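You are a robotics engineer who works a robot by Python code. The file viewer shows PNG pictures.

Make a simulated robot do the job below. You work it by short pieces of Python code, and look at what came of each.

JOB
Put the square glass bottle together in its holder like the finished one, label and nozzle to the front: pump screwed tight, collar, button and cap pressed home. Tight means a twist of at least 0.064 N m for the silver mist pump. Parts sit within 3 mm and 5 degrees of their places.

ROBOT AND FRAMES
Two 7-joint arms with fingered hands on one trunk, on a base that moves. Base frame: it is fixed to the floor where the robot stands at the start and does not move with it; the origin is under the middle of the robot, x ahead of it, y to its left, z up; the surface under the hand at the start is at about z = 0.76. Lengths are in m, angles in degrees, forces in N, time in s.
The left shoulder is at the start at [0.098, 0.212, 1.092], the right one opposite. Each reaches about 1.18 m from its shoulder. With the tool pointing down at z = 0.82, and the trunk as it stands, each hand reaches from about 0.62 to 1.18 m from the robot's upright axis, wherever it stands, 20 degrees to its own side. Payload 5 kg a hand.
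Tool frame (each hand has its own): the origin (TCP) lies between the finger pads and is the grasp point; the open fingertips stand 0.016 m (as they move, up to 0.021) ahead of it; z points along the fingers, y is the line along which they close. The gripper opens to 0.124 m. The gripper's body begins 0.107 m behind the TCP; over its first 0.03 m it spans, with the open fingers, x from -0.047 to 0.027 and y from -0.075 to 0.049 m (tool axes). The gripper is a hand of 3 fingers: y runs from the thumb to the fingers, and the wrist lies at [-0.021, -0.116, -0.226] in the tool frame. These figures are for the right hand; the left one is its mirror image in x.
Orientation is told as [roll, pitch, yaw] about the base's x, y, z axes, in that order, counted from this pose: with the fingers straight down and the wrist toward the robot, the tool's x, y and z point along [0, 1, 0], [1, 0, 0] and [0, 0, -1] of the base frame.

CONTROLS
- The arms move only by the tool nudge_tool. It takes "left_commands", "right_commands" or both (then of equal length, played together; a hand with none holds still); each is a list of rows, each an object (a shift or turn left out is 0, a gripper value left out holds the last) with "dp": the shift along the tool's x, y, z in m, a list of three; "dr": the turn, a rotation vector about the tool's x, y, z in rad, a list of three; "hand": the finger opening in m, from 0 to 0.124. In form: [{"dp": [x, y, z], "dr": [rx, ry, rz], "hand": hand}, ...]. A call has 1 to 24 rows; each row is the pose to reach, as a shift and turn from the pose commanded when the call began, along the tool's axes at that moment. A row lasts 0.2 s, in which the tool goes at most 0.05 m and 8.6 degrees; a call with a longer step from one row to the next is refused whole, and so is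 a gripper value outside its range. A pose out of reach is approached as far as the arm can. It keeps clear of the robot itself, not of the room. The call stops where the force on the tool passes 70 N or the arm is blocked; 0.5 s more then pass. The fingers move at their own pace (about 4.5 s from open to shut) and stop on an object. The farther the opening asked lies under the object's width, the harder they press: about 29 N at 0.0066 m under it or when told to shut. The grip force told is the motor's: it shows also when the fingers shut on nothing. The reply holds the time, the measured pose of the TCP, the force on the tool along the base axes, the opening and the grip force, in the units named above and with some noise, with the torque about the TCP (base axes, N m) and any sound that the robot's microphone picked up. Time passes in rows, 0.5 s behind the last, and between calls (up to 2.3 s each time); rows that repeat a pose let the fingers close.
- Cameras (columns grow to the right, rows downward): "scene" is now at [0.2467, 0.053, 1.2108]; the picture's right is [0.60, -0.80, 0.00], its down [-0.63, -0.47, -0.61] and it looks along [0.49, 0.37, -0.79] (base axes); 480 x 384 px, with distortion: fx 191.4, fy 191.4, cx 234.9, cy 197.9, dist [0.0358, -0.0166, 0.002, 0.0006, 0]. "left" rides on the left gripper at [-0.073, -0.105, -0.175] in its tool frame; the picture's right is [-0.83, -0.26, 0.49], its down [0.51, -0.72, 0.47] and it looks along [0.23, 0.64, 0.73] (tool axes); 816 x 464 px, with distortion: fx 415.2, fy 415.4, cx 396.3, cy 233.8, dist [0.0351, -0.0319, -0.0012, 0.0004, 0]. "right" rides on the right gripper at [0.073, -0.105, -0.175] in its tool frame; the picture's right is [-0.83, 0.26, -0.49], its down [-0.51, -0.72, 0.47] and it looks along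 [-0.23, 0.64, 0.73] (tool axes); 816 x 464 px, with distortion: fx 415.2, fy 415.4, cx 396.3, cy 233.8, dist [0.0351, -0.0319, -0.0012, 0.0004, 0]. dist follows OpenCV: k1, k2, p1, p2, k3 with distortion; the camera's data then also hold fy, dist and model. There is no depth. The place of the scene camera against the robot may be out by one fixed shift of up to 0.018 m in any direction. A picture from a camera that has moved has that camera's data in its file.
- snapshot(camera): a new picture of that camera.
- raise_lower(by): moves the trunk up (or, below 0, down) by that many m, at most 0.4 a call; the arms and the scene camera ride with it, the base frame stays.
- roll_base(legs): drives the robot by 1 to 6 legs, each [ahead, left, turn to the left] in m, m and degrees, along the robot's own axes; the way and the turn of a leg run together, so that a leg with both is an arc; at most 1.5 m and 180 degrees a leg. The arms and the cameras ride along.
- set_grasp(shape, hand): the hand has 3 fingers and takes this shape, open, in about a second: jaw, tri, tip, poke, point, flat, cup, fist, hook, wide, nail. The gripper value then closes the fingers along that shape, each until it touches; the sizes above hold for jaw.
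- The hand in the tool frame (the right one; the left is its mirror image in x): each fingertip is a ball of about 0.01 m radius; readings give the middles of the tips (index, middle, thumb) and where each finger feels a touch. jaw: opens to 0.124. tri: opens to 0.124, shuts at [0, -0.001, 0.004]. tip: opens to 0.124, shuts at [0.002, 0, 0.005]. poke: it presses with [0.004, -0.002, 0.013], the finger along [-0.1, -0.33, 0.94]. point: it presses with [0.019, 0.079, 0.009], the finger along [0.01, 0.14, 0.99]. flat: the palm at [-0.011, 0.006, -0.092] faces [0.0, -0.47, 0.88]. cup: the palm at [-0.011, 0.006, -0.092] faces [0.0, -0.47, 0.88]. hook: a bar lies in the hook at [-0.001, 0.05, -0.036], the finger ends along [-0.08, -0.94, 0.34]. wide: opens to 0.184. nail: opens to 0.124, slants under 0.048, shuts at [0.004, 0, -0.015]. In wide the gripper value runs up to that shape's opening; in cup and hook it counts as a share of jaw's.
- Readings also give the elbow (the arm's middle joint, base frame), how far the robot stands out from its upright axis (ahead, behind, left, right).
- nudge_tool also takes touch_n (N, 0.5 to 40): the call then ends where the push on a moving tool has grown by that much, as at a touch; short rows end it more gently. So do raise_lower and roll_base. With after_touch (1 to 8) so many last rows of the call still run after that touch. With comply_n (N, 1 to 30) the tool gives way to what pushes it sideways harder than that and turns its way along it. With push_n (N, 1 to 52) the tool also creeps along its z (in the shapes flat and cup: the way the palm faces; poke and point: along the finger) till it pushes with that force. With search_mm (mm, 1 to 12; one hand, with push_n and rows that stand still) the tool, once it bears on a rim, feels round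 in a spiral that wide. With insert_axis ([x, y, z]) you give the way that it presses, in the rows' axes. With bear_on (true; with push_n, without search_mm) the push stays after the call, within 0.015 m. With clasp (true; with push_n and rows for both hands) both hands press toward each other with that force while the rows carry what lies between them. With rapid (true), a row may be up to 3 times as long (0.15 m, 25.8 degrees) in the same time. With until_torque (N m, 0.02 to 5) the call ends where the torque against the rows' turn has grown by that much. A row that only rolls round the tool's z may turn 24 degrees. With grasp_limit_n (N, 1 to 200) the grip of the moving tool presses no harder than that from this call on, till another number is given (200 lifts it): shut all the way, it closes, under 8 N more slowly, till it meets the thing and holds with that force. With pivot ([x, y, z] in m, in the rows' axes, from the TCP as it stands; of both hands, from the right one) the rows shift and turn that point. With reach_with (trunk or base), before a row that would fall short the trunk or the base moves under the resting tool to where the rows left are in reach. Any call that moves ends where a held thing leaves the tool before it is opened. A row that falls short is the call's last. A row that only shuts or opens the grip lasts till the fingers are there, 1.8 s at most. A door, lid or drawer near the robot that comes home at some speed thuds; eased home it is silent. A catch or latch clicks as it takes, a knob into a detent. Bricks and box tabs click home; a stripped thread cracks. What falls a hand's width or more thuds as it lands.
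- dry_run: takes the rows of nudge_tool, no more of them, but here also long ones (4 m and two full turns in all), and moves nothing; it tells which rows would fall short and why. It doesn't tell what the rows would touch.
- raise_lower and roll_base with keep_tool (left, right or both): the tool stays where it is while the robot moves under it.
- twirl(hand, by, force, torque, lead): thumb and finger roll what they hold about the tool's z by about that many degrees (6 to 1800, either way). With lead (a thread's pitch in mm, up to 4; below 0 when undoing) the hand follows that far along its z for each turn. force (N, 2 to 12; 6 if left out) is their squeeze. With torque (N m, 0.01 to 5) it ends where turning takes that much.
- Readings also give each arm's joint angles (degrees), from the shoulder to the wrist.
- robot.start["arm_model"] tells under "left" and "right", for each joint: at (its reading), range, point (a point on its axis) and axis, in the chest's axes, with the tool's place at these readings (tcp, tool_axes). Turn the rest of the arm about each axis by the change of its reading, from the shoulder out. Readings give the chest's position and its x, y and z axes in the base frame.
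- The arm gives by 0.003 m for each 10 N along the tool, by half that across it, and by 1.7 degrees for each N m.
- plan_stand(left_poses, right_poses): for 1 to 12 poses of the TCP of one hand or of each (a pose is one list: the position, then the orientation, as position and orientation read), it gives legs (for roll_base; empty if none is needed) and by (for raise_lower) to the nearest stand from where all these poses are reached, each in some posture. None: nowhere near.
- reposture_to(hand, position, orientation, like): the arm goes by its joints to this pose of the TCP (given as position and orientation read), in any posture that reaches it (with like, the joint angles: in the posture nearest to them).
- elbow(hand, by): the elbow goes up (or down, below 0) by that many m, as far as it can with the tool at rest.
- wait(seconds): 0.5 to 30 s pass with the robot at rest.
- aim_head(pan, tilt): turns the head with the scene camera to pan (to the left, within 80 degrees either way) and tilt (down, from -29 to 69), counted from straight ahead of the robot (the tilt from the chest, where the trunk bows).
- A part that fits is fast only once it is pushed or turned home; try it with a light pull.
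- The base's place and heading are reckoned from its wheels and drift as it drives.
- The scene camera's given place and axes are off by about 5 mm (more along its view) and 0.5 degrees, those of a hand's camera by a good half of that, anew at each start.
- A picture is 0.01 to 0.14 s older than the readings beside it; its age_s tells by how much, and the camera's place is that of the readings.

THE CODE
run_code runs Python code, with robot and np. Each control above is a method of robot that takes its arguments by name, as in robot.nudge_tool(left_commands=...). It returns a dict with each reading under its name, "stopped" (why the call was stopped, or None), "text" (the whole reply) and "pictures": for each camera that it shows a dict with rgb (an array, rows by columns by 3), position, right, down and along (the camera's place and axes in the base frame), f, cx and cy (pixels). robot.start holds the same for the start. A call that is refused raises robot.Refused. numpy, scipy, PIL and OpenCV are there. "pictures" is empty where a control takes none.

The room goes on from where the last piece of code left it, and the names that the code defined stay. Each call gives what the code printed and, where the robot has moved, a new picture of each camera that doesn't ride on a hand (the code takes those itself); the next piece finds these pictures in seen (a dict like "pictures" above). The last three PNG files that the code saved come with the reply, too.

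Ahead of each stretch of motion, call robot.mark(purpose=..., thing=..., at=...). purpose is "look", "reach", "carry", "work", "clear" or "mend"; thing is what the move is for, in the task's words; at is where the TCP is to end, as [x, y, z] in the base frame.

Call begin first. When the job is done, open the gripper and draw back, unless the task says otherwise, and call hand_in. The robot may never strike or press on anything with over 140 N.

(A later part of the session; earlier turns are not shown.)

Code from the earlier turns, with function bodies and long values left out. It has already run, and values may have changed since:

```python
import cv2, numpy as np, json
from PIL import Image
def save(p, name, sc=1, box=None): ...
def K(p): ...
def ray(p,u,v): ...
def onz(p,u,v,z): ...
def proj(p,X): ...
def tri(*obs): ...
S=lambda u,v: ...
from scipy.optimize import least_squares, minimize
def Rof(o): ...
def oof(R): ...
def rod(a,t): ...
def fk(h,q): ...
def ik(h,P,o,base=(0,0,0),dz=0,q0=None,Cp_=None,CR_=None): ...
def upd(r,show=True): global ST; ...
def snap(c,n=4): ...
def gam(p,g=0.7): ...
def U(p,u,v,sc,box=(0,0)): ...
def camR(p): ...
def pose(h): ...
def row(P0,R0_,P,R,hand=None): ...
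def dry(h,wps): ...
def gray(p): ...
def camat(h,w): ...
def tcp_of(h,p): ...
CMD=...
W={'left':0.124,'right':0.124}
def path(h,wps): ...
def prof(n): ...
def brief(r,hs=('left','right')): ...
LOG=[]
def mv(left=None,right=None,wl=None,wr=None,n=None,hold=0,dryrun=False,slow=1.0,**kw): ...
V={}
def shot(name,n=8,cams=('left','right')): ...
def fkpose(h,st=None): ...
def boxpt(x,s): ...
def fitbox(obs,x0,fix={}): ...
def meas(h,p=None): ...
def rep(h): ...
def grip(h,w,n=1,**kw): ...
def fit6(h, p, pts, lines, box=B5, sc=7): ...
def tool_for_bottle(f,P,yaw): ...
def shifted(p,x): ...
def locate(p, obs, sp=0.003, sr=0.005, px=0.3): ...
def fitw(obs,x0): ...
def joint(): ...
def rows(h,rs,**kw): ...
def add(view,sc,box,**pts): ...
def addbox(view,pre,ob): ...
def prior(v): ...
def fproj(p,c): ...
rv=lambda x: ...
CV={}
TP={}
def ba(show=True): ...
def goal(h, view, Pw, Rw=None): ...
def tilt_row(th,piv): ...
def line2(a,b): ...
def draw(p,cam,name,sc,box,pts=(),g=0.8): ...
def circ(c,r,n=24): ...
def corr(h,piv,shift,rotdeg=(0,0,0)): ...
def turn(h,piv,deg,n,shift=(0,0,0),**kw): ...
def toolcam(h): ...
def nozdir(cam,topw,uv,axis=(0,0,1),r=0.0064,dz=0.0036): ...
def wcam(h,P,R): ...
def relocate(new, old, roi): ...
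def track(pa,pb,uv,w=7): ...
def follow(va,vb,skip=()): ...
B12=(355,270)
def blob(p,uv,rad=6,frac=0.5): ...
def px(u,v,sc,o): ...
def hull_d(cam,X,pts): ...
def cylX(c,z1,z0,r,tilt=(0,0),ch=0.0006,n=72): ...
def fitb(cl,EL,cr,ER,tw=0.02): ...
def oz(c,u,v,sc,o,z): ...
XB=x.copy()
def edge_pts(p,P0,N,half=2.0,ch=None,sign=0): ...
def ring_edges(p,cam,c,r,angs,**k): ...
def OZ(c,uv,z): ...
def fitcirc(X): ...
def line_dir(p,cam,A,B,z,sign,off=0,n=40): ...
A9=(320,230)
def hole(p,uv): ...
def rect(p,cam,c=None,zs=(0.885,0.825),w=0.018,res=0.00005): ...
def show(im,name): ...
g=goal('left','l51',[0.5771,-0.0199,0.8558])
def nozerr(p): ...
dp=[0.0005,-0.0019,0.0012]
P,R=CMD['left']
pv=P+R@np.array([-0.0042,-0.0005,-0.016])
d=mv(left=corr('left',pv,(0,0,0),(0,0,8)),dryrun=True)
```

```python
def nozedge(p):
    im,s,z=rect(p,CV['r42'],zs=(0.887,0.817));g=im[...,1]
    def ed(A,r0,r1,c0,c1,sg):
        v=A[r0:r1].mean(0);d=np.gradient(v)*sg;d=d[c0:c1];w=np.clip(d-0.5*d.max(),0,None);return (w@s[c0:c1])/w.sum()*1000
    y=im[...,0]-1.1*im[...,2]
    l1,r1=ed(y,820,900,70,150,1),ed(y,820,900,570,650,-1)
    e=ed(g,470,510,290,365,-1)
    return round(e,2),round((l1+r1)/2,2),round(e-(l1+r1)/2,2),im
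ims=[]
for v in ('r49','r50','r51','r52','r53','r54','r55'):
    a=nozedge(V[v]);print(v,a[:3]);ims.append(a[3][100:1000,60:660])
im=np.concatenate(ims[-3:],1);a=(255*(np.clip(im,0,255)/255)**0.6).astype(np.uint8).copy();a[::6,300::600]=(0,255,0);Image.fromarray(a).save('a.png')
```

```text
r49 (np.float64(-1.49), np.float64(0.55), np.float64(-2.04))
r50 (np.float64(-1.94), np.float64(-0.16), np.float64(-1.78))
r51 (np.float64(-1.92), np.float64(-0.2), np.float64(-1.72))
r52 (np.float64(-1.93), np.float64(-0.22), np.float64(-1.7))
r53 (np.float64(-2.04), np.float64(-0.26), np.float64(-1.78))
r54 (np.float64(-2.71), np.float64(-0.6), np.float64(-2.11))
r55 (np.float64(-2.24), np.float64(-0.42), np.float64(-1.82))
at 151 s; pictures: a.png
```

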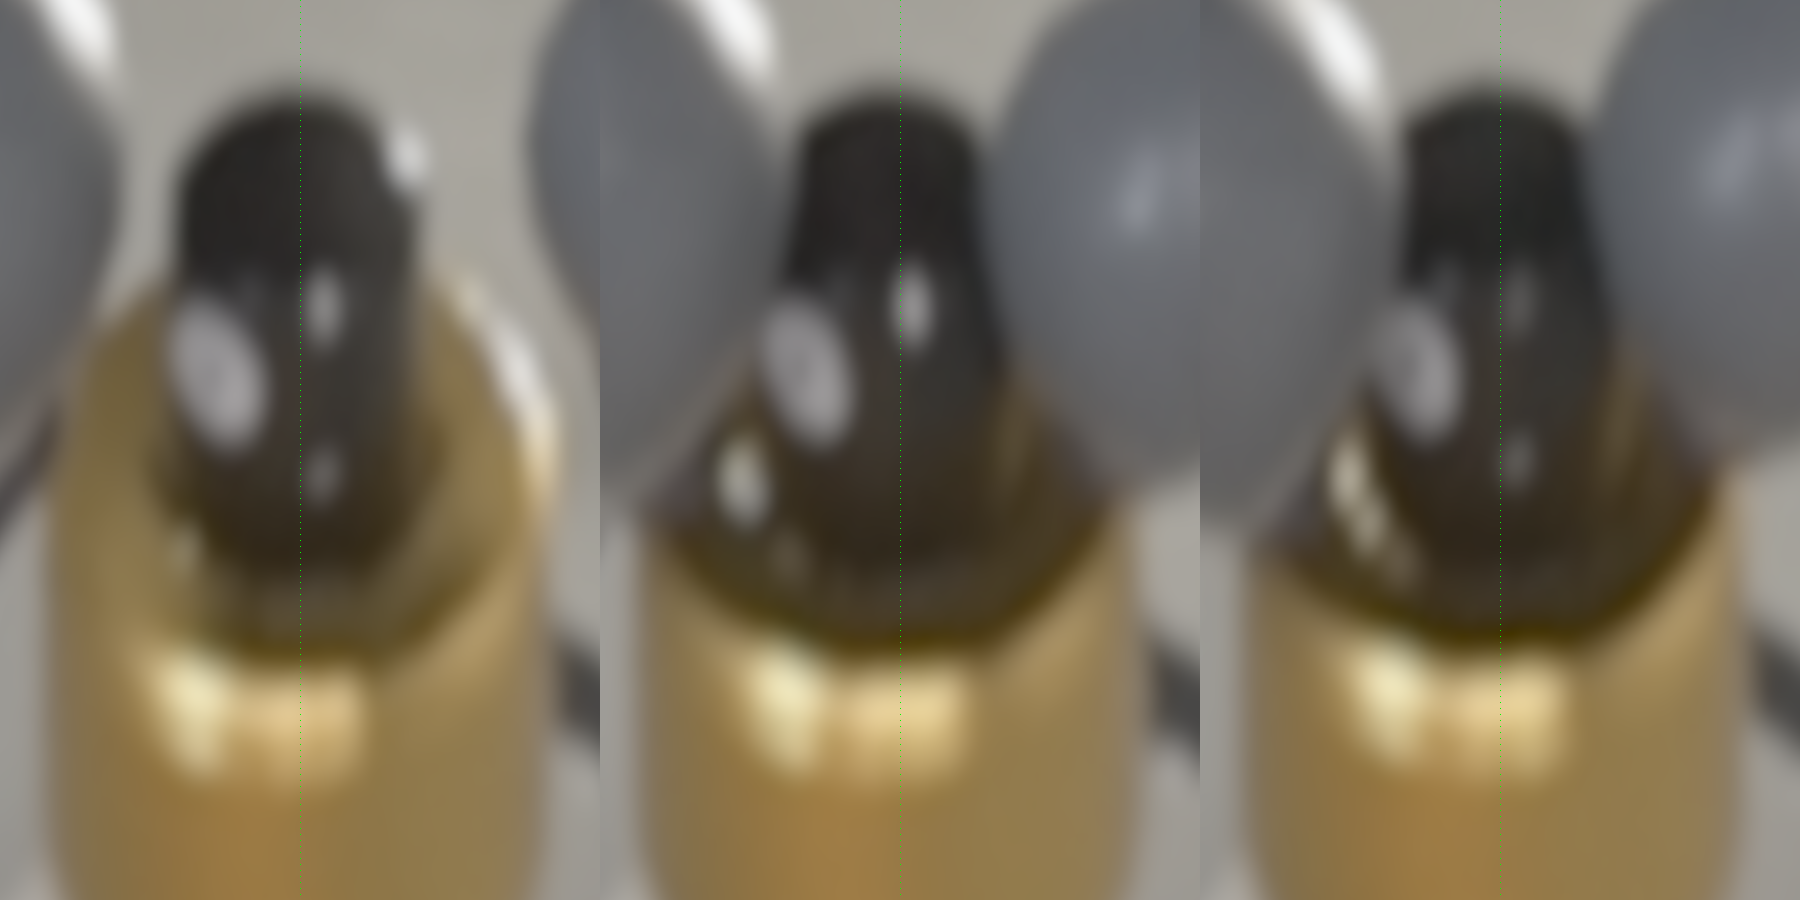

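```python
for st,c in LOG:
    t=st['text']
    if 60<st['t']<115 and ('torque' in t or 'rolled' in t or st.get('right_grip_force',0)>3):
        print(st['t'],st['right_position'],st['right_orientation'],'M',st['right_moment'],'F',st['right_force'],'w',st['right_width'],st['right_grip_force'],st['right_shape'],'|',st['stopped'],[l for l in t.split('\n') if l.startswith(('stopped','fingers','strokes','heard'))])
```

```text
94.8 [0.5802, -0.0259, 0.8363] [-0.4, -0.8, 54.9] M [0.01, 0.02, 0.03] F [0.1, -1.3, 0.1] w 0.0139 16.3 nail | None []
107.7 [0.6224, 0.1001, 0.7583] [-0.2, -2.1, 44.8] M [0.01, -0.02, 0.0] F [0.1, 0.2, 1.1] w 0.0206 6.8 nail | None []
114.0 [0.5776, -0.024, 0.8388] [0.2, -2.0, 44.7] M [0.02, 0.06, 0.01] F [1.3, -0.6, 1.3] w 0.0185 7.4 nail | stopped in row 10 (right hand): the force on the tool changed by as much as was asked; the commanded pose now lies on the row's line, as far along as the tool got ["stopped in row 10 (right hand): the force on the tool changed by as much as was asked; the commanded pose now lies on the row's line, as far along as the tool got"]
at 151 s; pictures: none, as the robot has not moved
```

```python
P,R=CMD['left'];pv=P+R@np.array([-0.0042,-0.0005,-0.016])
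d=mv(left=corr('left',pv,(0,0,0),(0,0,10)),dryrun=True)
if 'short' not in d['text']:
    r=turn('left',[-0.0042,-0.0005,-0.016],10,4)
    shot('56');nozerr(r56);a=nozedge(r56);print(a[:3]);ims.append(a[3][100:1000,60:660])
    save(gam(l56,0.6),'b.png',12,(355,270,455,370))
    im=np.concatenate([ims[-4],ims[-2],ims[-1]],1);a=(255*(np.clip(im,0,255)/255)**0.6).astype(np.uint8).copy();a[::6,300::600]=(0,255,0);Image.fromarray(a).save('a.png')
```

```text
2 rows every row is in reach
left fingertips at the last pose, as now bent (base frame): [[0.586, -0.029, 0.871], [0.573, -0.004, 0.921], [0.559, -0.016, 0.871]]
t 152.2 stopped: None
   left_position: [0.5777, -0.0194, 0.8558]
   left_orientation: [-0.3, -2.8, -18.7]
   left_force: [-1.0, -1.7, 0.0]
   left_moment: [0.03, 0.0, 0.02]
   left_width: 0.0091
   left_grip_force: 3.5
   left_shape: nail
   left_fingertips: [[-0.0065, 0.0135, -0.0147], [0.0133, -0.0038, -0.0662], [-0.0016, -0.0161, -0.0168]]
   left_touch: [[-0.0048, 0.0066, -0.0146], -, [-0.0031, -0.0072, -0.0158]]
   left_joint angles: [-29.9, 141.2, 57.8, 115.9, 58.4, -49.3, 76.4]
   left_elbow: [0.3014, 0.4232, 1.2365]
   left joints allow a turn about the tool's z of: [30.0, -40.0]
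left meas [ 0.5772 -0.0201  0.8557] [ -0.36  -2.9  -18.67] minus cmd [0. 0. 0.]
bottle 16.8 collar [574.79 -21.63  12.37] offset -3.06 area 45.875 nozzle -159.0 error 4.2
(np.float64(-1.22), np.float64(-0.11), np.float64(-1.11))
at 152 s; pictures: scene, b.png, a.png
```

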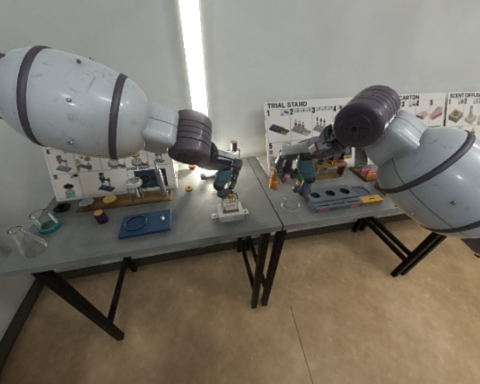

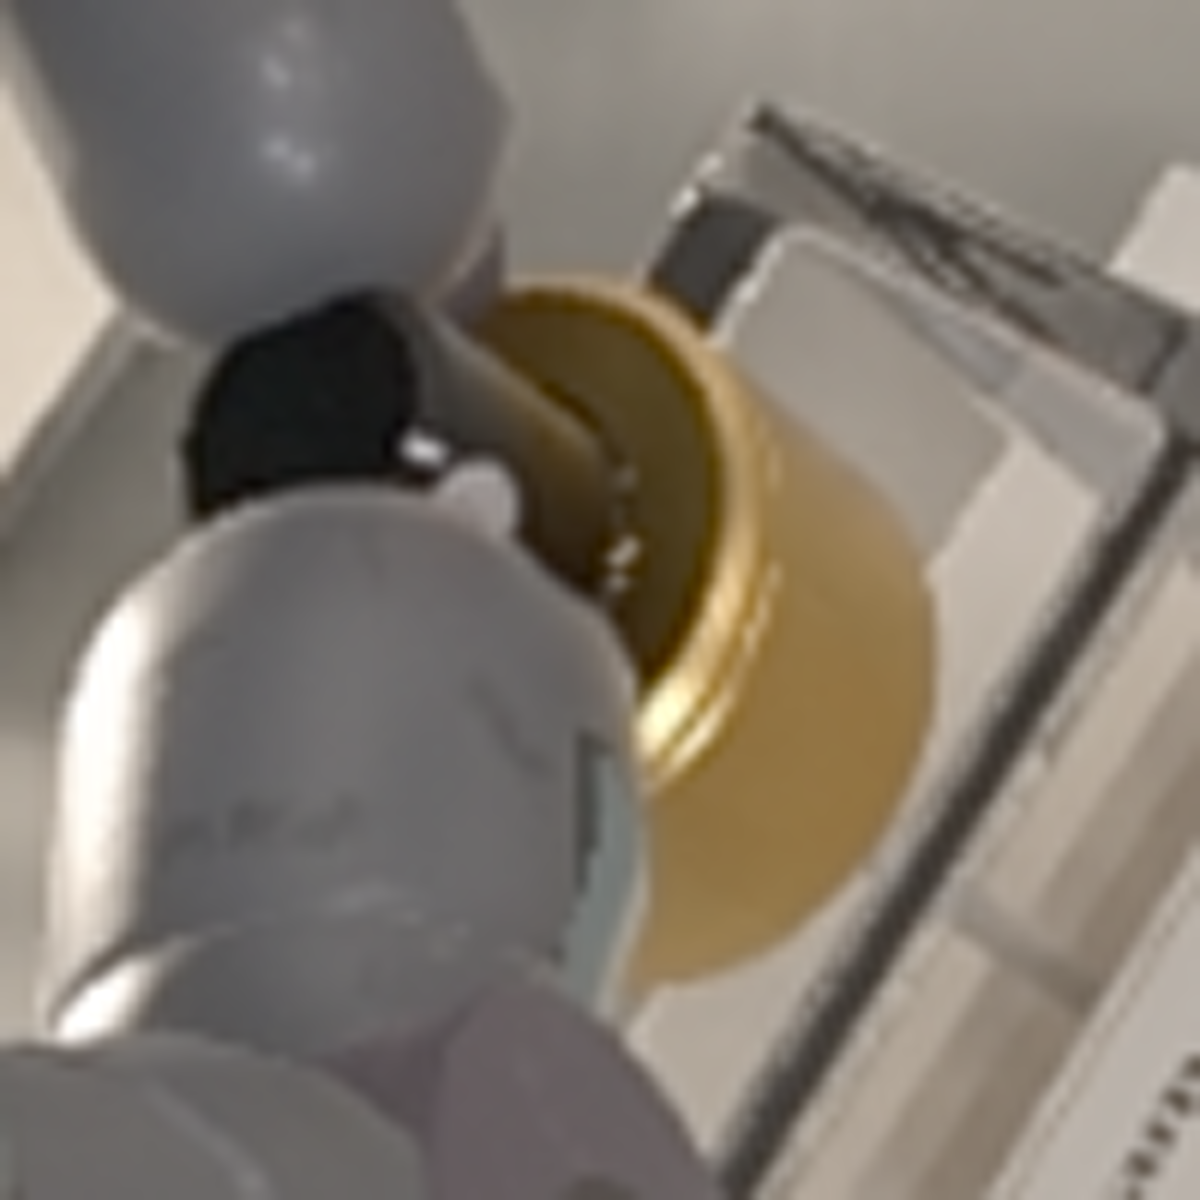

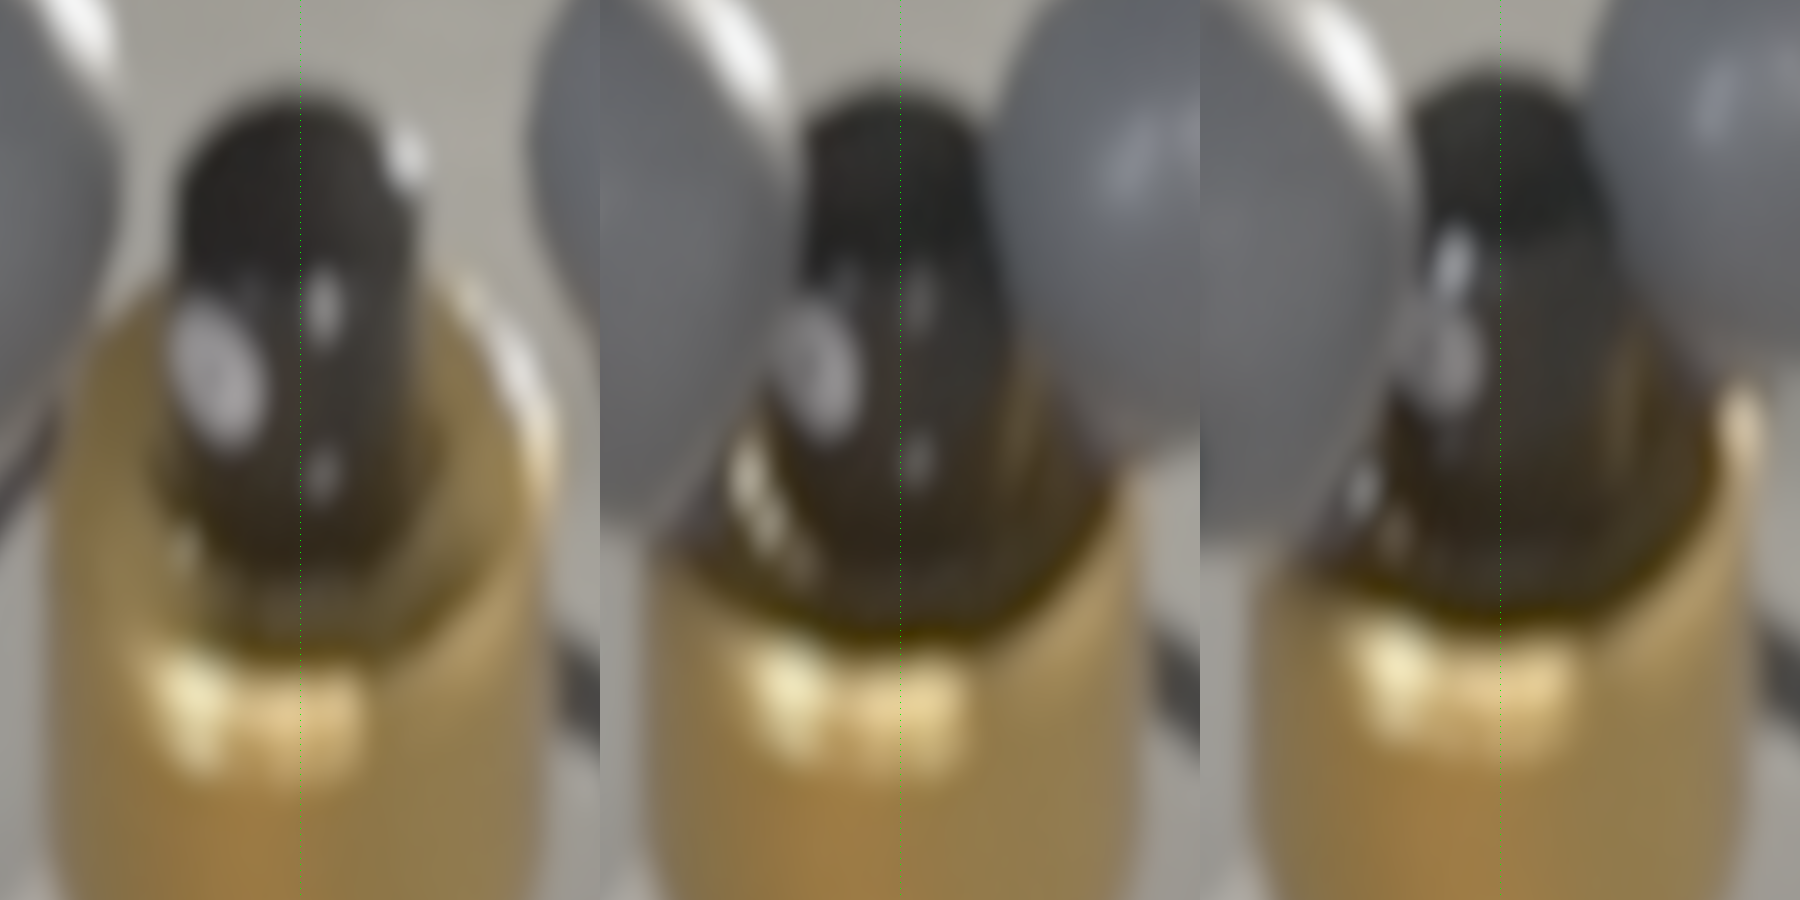

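```python
for i in range(3):
    q=robot.snapshot(camera='left');print(q.keys());print(q['text'][:400])
print([ (st['t'],st['left_moment'][2]) for st,c in LOG[-16:]])
```

```text
dict_keys(['stopped', 'text', 'taken', 'pictures'])
taken
dict_keys(['stopped', 'text', 'taken', 'pictures'])
taken
dict_keys(['stopped', 'text', 'taken', 'pictures'])
taken
[(120.8, -0.02), (124.1, 0.0), (126.8, -0.01), (128.6, 0.03), (130.1, -0.02), (134.4, -0.03), (135.4, -0.02), (136.7, -0.03), (138.1, 0.03), (140.1, 0.05), (141.4, -0.07), (143.0, 0.0), (144.4, 0.04), (146.6, 0.02), (148.3, -0.02), (149.8, -0.01)]
at 152 s; pictures: none, as the robot has not moved
```

```python
robot.mark(purpose='clear',thing='button',at=[0.5772,-0.0201,0.8557])
r=grip('left',0.03)
shot('57',16);nozerr(r57);a=nozedge(r57);print(a[:3]);ims.append(a[3][100:1000,60:660])
save(gam(l57,0.8),'b.png',5,(320,230,560,464))
im=np.concatenate([ims[3],ims[-1]],1);a=(255*(np.clip(im,0,255)/255)**0.6).astype(np.uint8).copy();a[::6,300::600]=(0,255,0);Image.fromarray(a).save('a.png')
```

```text
t 153.8 stopped: None
   left_position: [0.5777, -0.0193, 0.8558]
   left_orientation: [-0.3, -2.9, -18.5]
   left_force: [0.0, 0.6, -0.4]
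   left_mean force: [0.0, -0.21, -0.03]
   left_moment: [0.0, 0.02, 0.01]
   left_width: 0.0299
   left_grip_force: 0.0
   left_shape: nail
   left_fingertips: [[-0.0041, 0.0254, -0.014], [0.0127, -0.005, -0.0564], [-0.0019, -0.0261, -0.0157]]
   left_joint angles: [-29.9, 141.2, 57.8, 115.9, 58.4, -49.4, 76.4]
   left_elbow: [0.3014, 0.4232, 1.2365]
   left joints allow a turn about the tool's z of: [30.0, -40.0]
bottle 16.72 collar [573.9  -22.2   12.31] offset -3.11 area 47.296875 nozzle -159.5 error 3.8
(np.float64(-1.16), np.float64(-0.41), np.float64(-0.75))
at 154 s; pictures: scene, b.png, a.png
```

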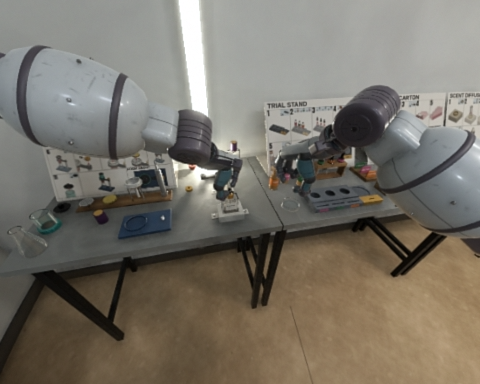

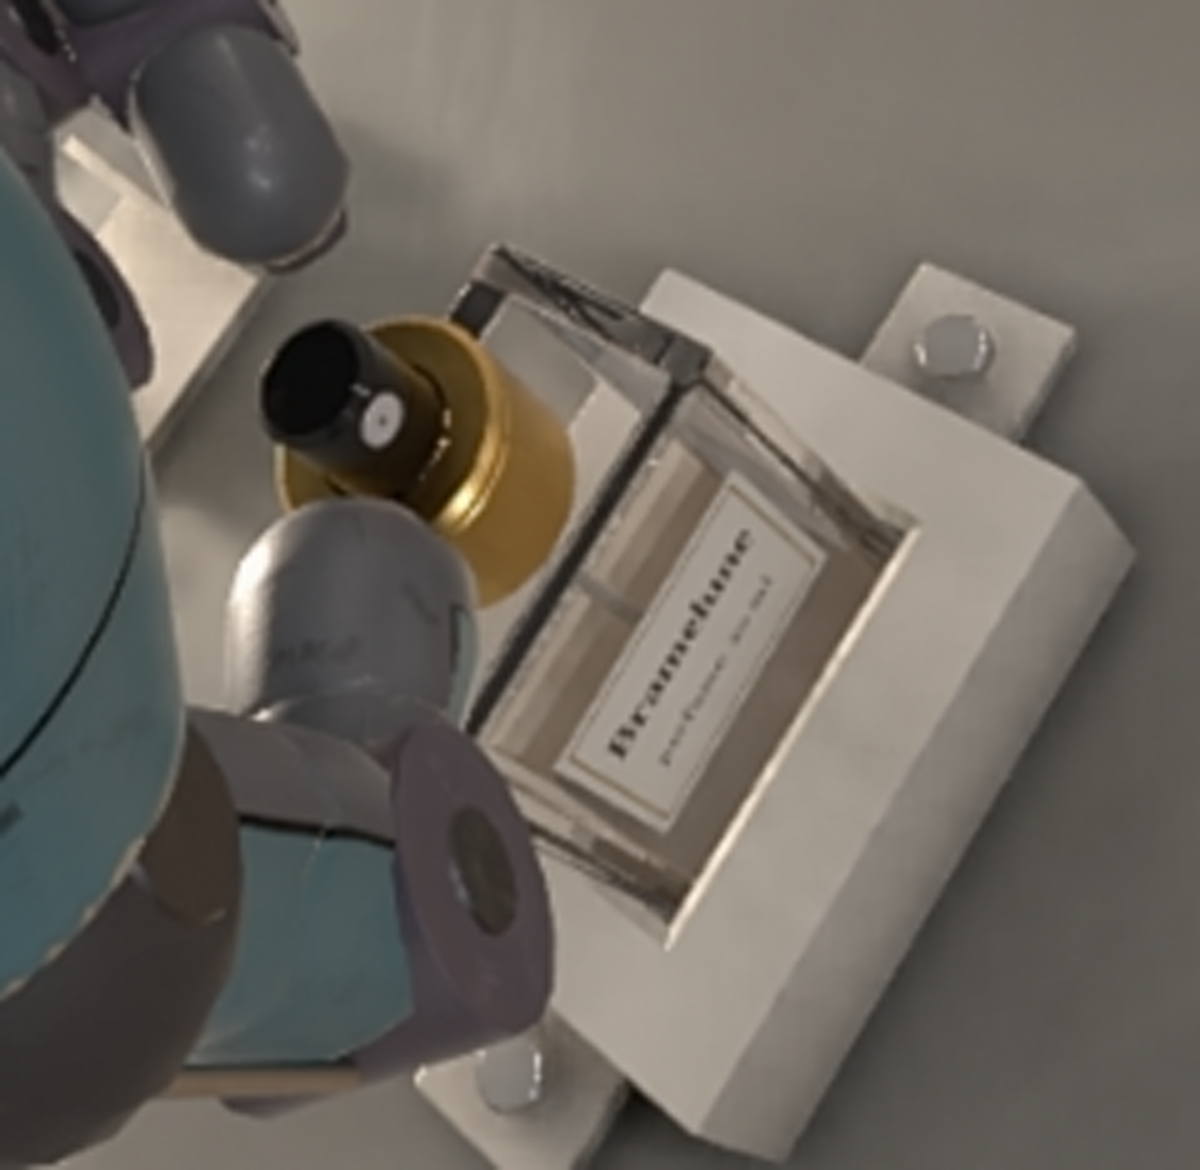

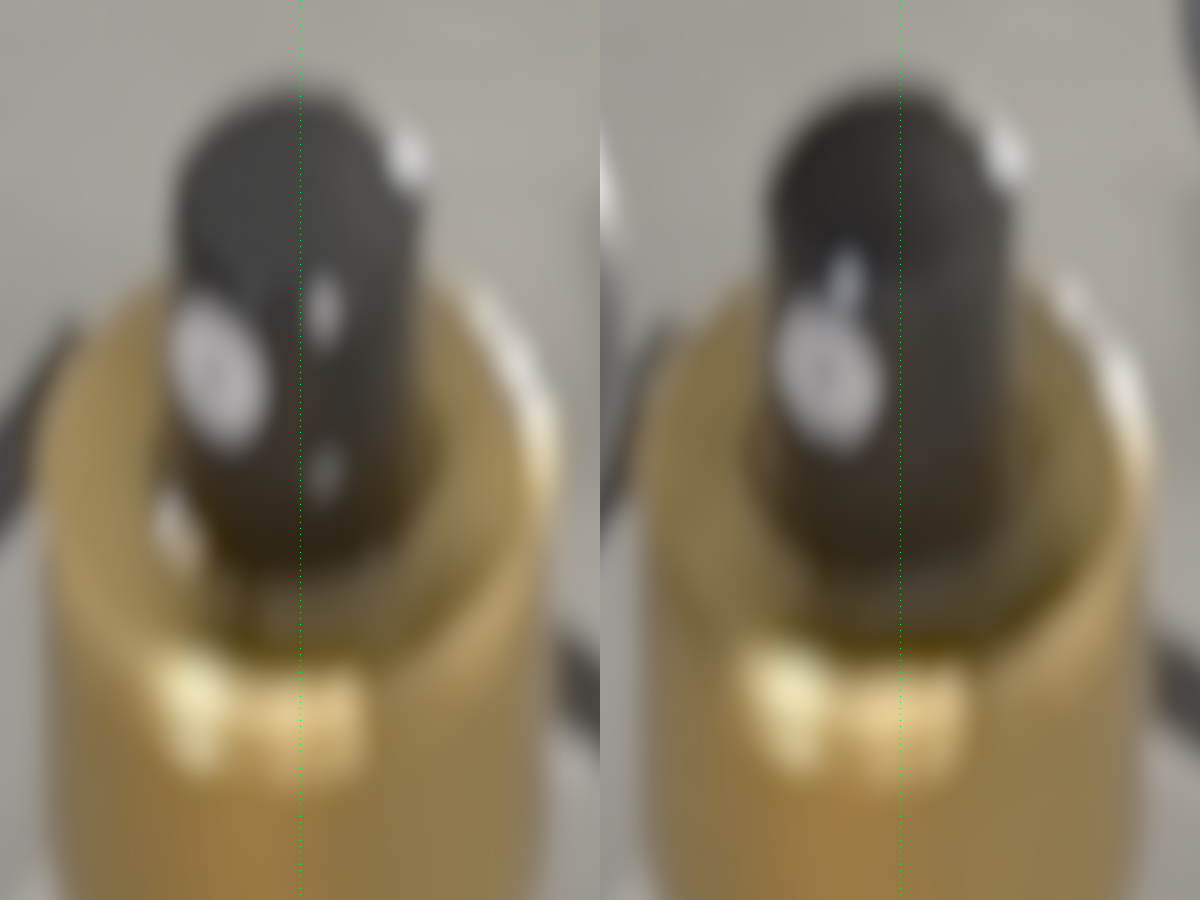

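```python
add('l57',5,(320,230),hNRt=(1079,478),hNRb=(1138,552),hNLt=(691,1127),hFRt=(667,268),hR=(953,345),hL=(509,1073))
ba(False);print(TP['l57'][0],oof(TP['l57'][1]))
cam=CV['l57'];az=np.degrees(np.arctan2(*(cam['position']-XB[:3])[[1,0]]));print(az)
print('label',line_dir(l57,cam,px(667,833,5,A9),px(828,553,5,A9),0.795,0),line_dir(l57,cam,px(553,768,5,A9),px(733,469,5,A9),0.82,0),'holder',line_dir(l57,cam,px(790,1155,5,A9),px(1138,552,5,A9),0.761,0))
RL,s_,zl=rect(l57,cam,zs=(0.887,0.817));show(RL,'a.png')
def prof_(im,r0,r1): return im[r0:r1].mean((0,2))
import matplotlib
```

```text
HE left [-0.3  0.5  1.5] [-0.13  0.08 -0.17] sd [0.5 0.5 1.5] right [ 3.5 -2.  -1.4] [-0.04  0.04  0.09] sd [0.6 0.6 1.5] pre [-0.6442  1.5973 -2.9263]
[ 0.5764 -0.0195  0.856 ] [ -0.3074  -2.9828 -18.5837]
-167.20376945592974
label (np.float64(16.55), np.float64(0.05), 37) (np.float64(16.54), np.float64(0.04), 49) holder (np.float64(15.11), np.float64(0.03), 30)
Traceback (most recent call last):
  File "code101", line 7, in <module>
    import matplotlib
ModuleNotFoundError: No module named 'matplotlib'
at 154 s; pictures: a.png
```

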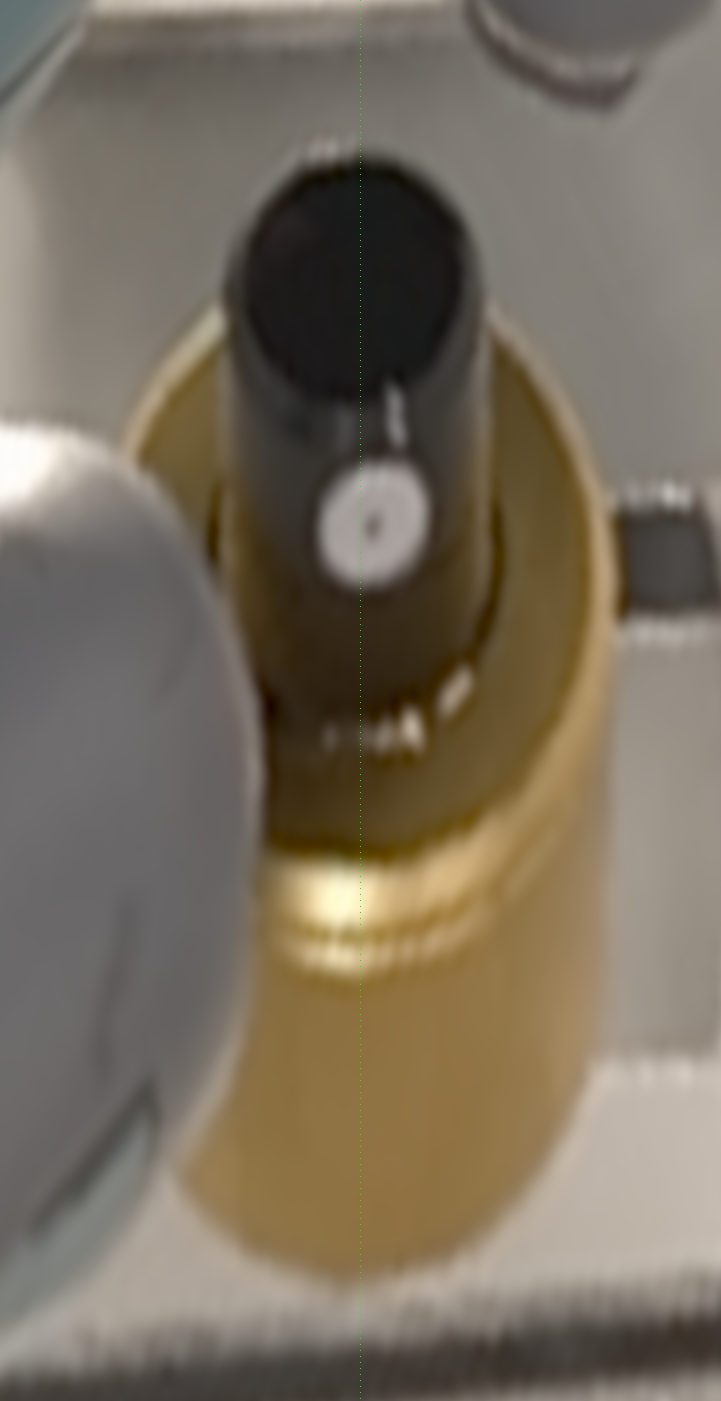

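```python
def nozedge(p):
    im,s,z=rect(p,CV['r42'],zs=(0.887,0.817));g=im[...,1]
    def ed(A,r0,r1,c0,c1,sg):
        v=A[r0:r1].mean(0);d=np.gradient(v)*sg;d=d[c0:c1];w=np.clip(d-0.5*d.max(),0,None);return (w@s[c0:c1])/w.sum()*1000,d.max()
    y=im[...,0]-1.1*im[...,2]
    l1,r1=ed(y,780,860,70,150,1)[0],ed(y,780,860,570,650,-1)[0]
    E=[ed(g,r0,r0+24,290,365,-1) for r0 in range(440,510,4)];m=max(a[1] for a in E);e=max(a[0] for a in E if a[1]>0.8*m)
    return round(e,2),round((l1+r1)/2,2),round(e-(l1+r1)/2,2),im
for v in ('r50','r52','r53','r54','r55','r56','r57'): print(v,nozedge(V[v])[:3])
robot.mark(purpose='mend',thing='button',at=[0.5772,-0.0201,0.8555])
r=grip('left',0.0);shot('58');nozerr(r58);a=nozedge(r58);print(a[:3]);ims.append(a[3][100:1000,60:660])
r=turn('left',[-0.004,-0.0009,-0.016],-6,3)
shot('59');nozerr(r59);a=nozedge(r59);print(a[:3]);ims.append(a[3][100:1000,60:660])
save(np.concatenate([gam(p,0.6)[280:350,360:425] for p in (l57,l58,l59)],1),'b.png',9)
im=np.concatenate(ims[-3:],1);a=(255*(np.clip(im,0,255)/255)**0.6).astype(np.uint8).copy();a[::6,300::600]=(0,255,0);Image.fromarray(a).save('a.png')
```

```text
r50 (np.float64(-1.77), np.float64(0.02), np.float64(-1.78))
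r52 (np.float64(-1.75), np.float64(-0.05), np.float64(-1.7))
r53 (np.float64(-1.87), np.float64(-0.1), np.float64(-1.78))
r54 (np.float64(-2.53), np.float64(-0.44), np.float64(-2.09))
r55 (np.float64(-2.08), np.float64(-0.27), np.float64(-1.8))
r56 (np.float64(-0.9), np.float64(0.07), np.float64(-0.97))
r57 (np.float64(-0.98), np.float64(-0.26), np.float64(-0.73))
t 155.6 stopped: None
   left_position: [0.5778, -0.0193, 0.8556]
   left_orientation: [-0.3, -2.9, -18.5]
   left_force: [-0.6, -0.4, 0.7]
   left_mean force: [0.04, 0.04, 0.04]
   left_moment: [-0.01, -0.03, 0.01]
   left_width: 0.0081
   left_grip_force: 4.0
   left_shape: nail
   left_fingertips: [[-0.006, 0.0128, -0.0151], [0.0134, -0.0058, -0.0618], [-0.003, -0.0182, -0.0173]]
   left_touch: [[-0.0059, 0.0045, -0.016], -, [-0.0054, -0.009, -0.0162]]
   left_joint angles: [-29.9, 141.2, 57.8, 115.9, 58.4, -49.4, 76.4]
   left_elbow: [0.3014, 0.4232, 1.2365]
   left joints allow a turn about the tool's z of: [30.0, -40.0]
bottle 16.18 collar [573.26 -22.49  12.29] offset -3.16 area 41.03125 nozzle -160.0 error 3.8
(np.float64(-1.69), np.float64(-0.69), np.float64(-1.0))
t 156.5 stopped: None
   left_position: [0.5767, -0.0191, 0.8544]
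   left_orientation: [-0.1, -2.8, -24.6]
   left_force: [-0.3, -0.4, -0.1]
   left_moment: [-0.05, 0.01, 0.02]
   left_width: 0.0083
   left_grip_force: 3.7
   left_shape: nail
   left_fingertips: [[-0.0067, 0.0119, -0.0137], [0.0128, -0.0041, -0.0659], [-0.003, -0.0182, -0.0173]]
   left_touch: [[-0.0048, 0.0036, -0.0148], -, [-0.0046, -0.0097, -0.0159]]
   left_joint angles: [-29.4, 140.6, 57.0, 115.3, 60.5, -44.8, 69.3]
   left_elbow: [0.2962, 0.4253, 1.2403]
   left joints allow a turn about the tool's z of: [20.0, -50.0]
left meas [ 0.5763 -0.0194  0.8541] [ -0.1   -2.84 -24.62] minus cmd [0. 0. 0.]
bottle 15.51 collar [572.36 -22.51  12.36] offset -3.36 area 41.515625 nozzle -162.0 error 2.5
(np.float64(-2.67), np.float64(-1.23), np.float64(-1.43))
at 157 s; pictures: scene, b.png, a.png
```

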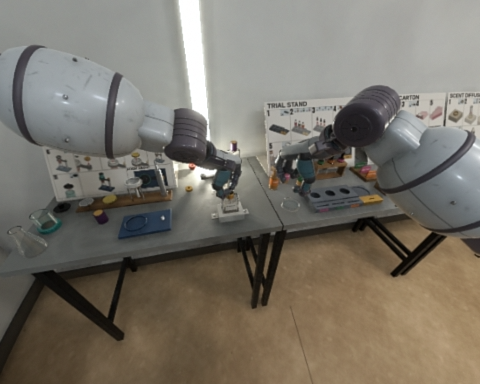

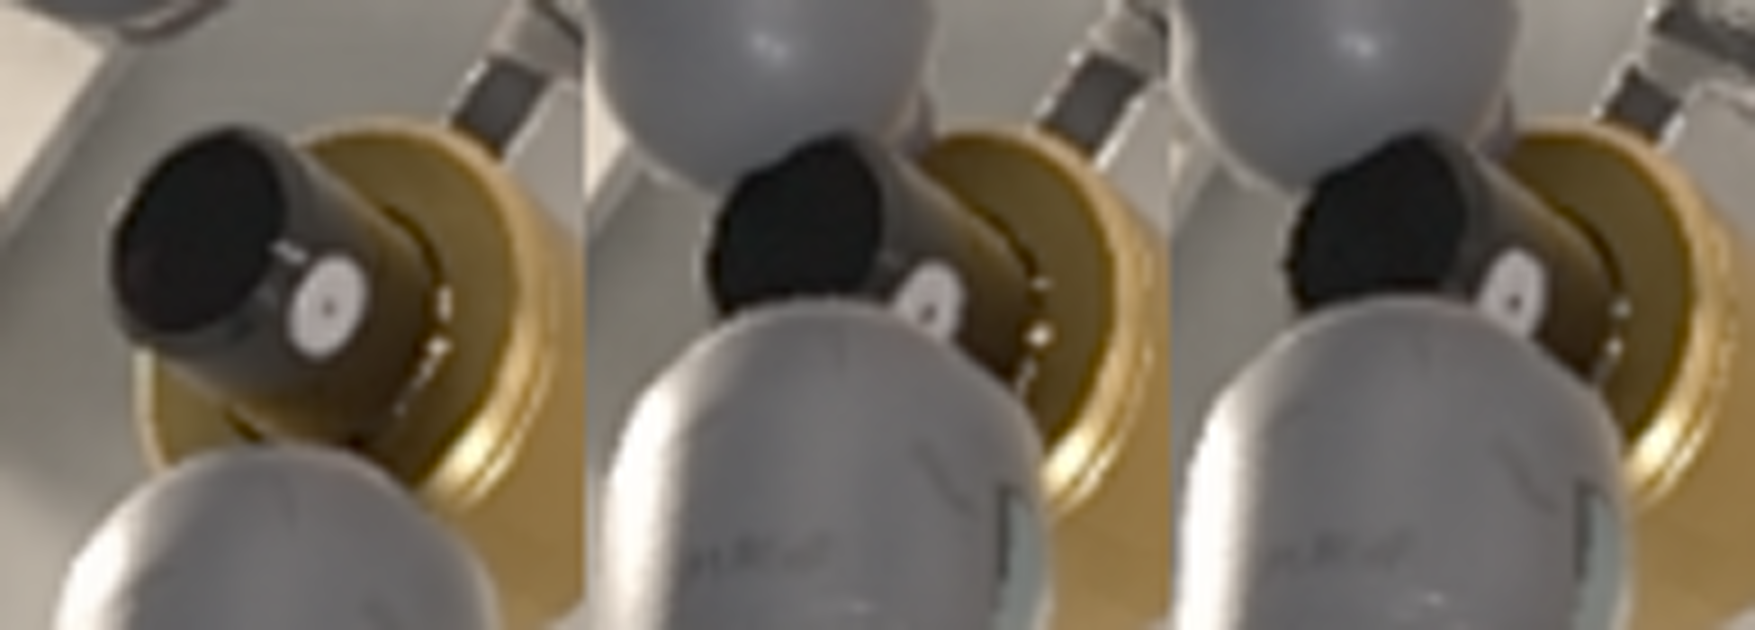

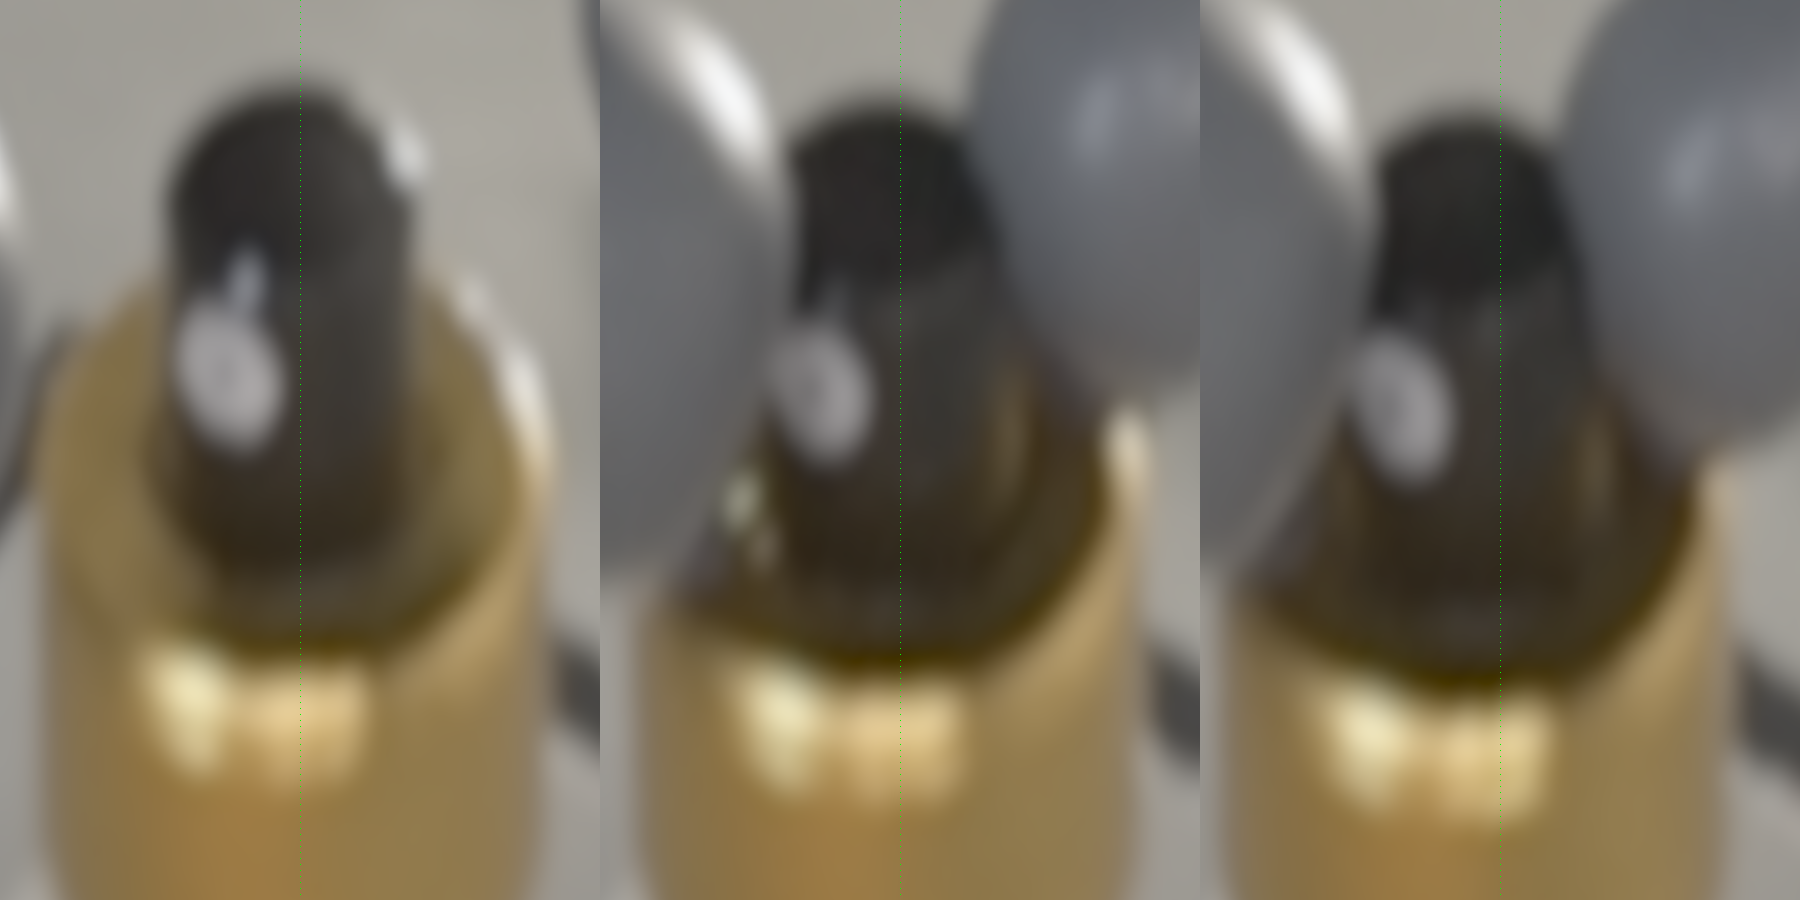

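```python
def nozL(v,h0,dbg=False):
    p=V[v];P,R=prior(v);cam=wcam('left',P,R)
    c=OZ(cam,np.array([360+204/9,280+232/9])-0.45,0.8727)
    az=np.degrees(np.arctan2(*(cam['position']-c)[[1,0]]));lat=np.array([-np.sin(np.radians(az)),np.cos(np.radians(az))])
    angs=np.r_[np.arange(az+10,az+95,4),np.arange(az+195,az+235,4)]
    for it in range(3):
        e,st=ring_edges(p,cam,c,0.0057,angs,sign=1,half=2);X=np.array([OZ(cam,u,0.8727) for u in e])
        rr=np.where(angs<az+150,0.0053,0.0061)
        s=least_squares(lambda x:(np.hypot(*(X[:,:2]-x).T)-rr)*1e4,c[:2],x_scale=1e-3,loss='soft_l1');c=np.r_[s.x,0.8727]
    c2=c.copy();c2[2]=0.859
    for it in range(3):
        e,st=ring_edges(p,cam,c2,0.0114,np.arange(az+5,az+125,3),sign=1,half=2);X2=np.array([OZ(cam,u,0.859) for u in e])
        s=least_squares(lambda x:(np.hypot(*(X2[:,:2]-x).T)-0.0118)*1e4,c2[:2],x_scale=1e-3,loss='soft_l1');c2=np.r_[s.x,0.859]
    h=hole(p,hole(p,np.array(h0)));H=OZ(cam,h,0.8685)
    out=[round(az+np.degrees(np.arcsin((H[:2]-k[:2])@lat/0.0067)),1) for k in (c,c2)]
    print(v,'az',round(az,1),'nozzle by top, by collar',[(a+360)%360-360 for a in out])
    if dbg: draw(p,cam,'b.png',14,(360,275,430,350),[(X,(0,255,0)),(X2,(0,255,0)),(H[None],(255,0,0))],0.6)
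o=(360,280)
nozL('l53',px(524,548,12,B12));nozL('l54',px(497,500,12,B12));nozL('l57',px(328,306,9,o));nozL('l58',px(344,313,9,o));nozL('l59',px(344,300,9,o),True)
```

```text
l53 az 174.8 nozzle by top, by collar [np.float64(-177.29999999999995), np.float64(-166.20000000000005)]
l54 az 174.9 nozzle by top, by collar [np.float64(-177.39999999999998), np.float64(-166.60000000000002)]
l57 az -167.2 nozzle by top, by collar [np.float64(-171.1), np.float64(-160.5)]
l58 az -167.2 nozzle by top, by collar [np.float64(-161.2), np.float64(-160.5)]
l59 az -172.9 nozzle by top, by collar [np.float64(-171.0), np.float64(-160.6)]
at 157 s; pictures: b.png
```

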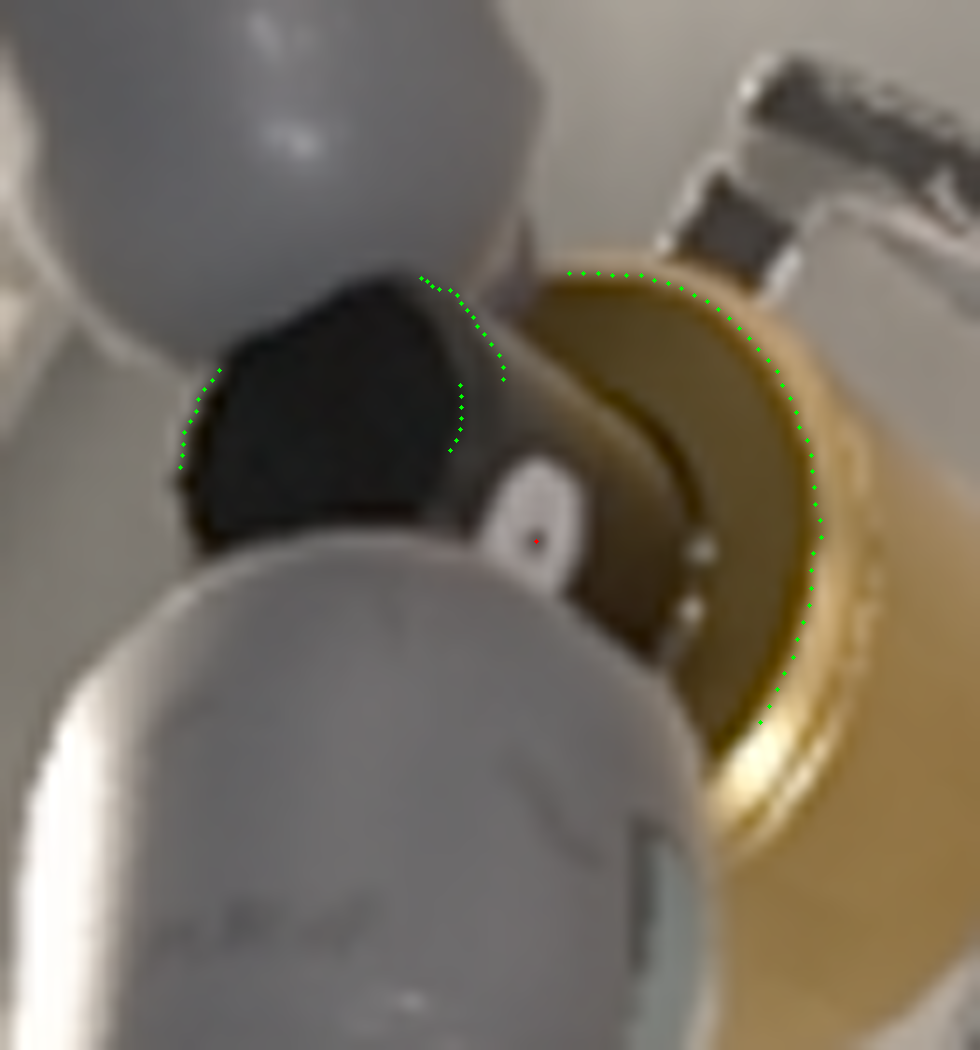

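```python
r=turn('left',[-0.0048,-0.003,-0.016],-7,3,shift=(0.0013,0,0.0003))
shot('60');nozerr(r60);a=nozedge(r60);print(a[:3]);ims.append(a[3][100:1000,60:660])
save(np.concatenate([gam(p,0.6)[280:350,360:425] for p in (l58,l59,l60)],1),'b.png',9)
im=np.concatenate([ims[-4]]+ims[-2:],1);a=(255*(np.clip(im,0,255)/255)**0.6).astype(np.uint8).copy();a[::6,300::600]=(0,255,0);Image.fromarray(a).save('a.png')
```

```text
t 157.5 stopped: None
   left_position: [0.5774, -0.0207, 0.8548]
   left_orientation: [0.1, -2.9, -31.4]
   left_force: [0.6, -0.4, -0.1]
   left_moment: [0.01, 0.04, 0.03]
   left_width: 0.0082
   left_grip_force: 4.0
   left_shape: nail
   left_fingertips: [[-0.0067, 0.0119, -0.0137], [0.0128, -0.0041, -0.0659], [-0.003, -0.0182, -0.0173]]
   left_touch: [[-0.0048, 0.0039, -0.0151], -, [-0.0042, -0.0092, -0.0156]]
   left_joint angles: [-28.7, 140.1, 55.7, 114.0, 64.6, -39.3, 59.9]
   left_elbow: [0.294, 0.4283, 1.2415]
   left joints allow a turn about the tool's z of: [20.0, -60.0]
left meas [ 0.5775 -0.0205  0.8545] [  0.09  -2.95 -31.47] minus cmd [0. 0. 0.]
bottle 14.71 collar [573.08 -22.42  12.33] offset -3.54 area 40.875 nozzle -163.9 error 1.4
(np.float64(-2.33), np.float64(-0.81), np.float64(-1.52))
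at 157 s; pictures: scene, b.png, a.png
```

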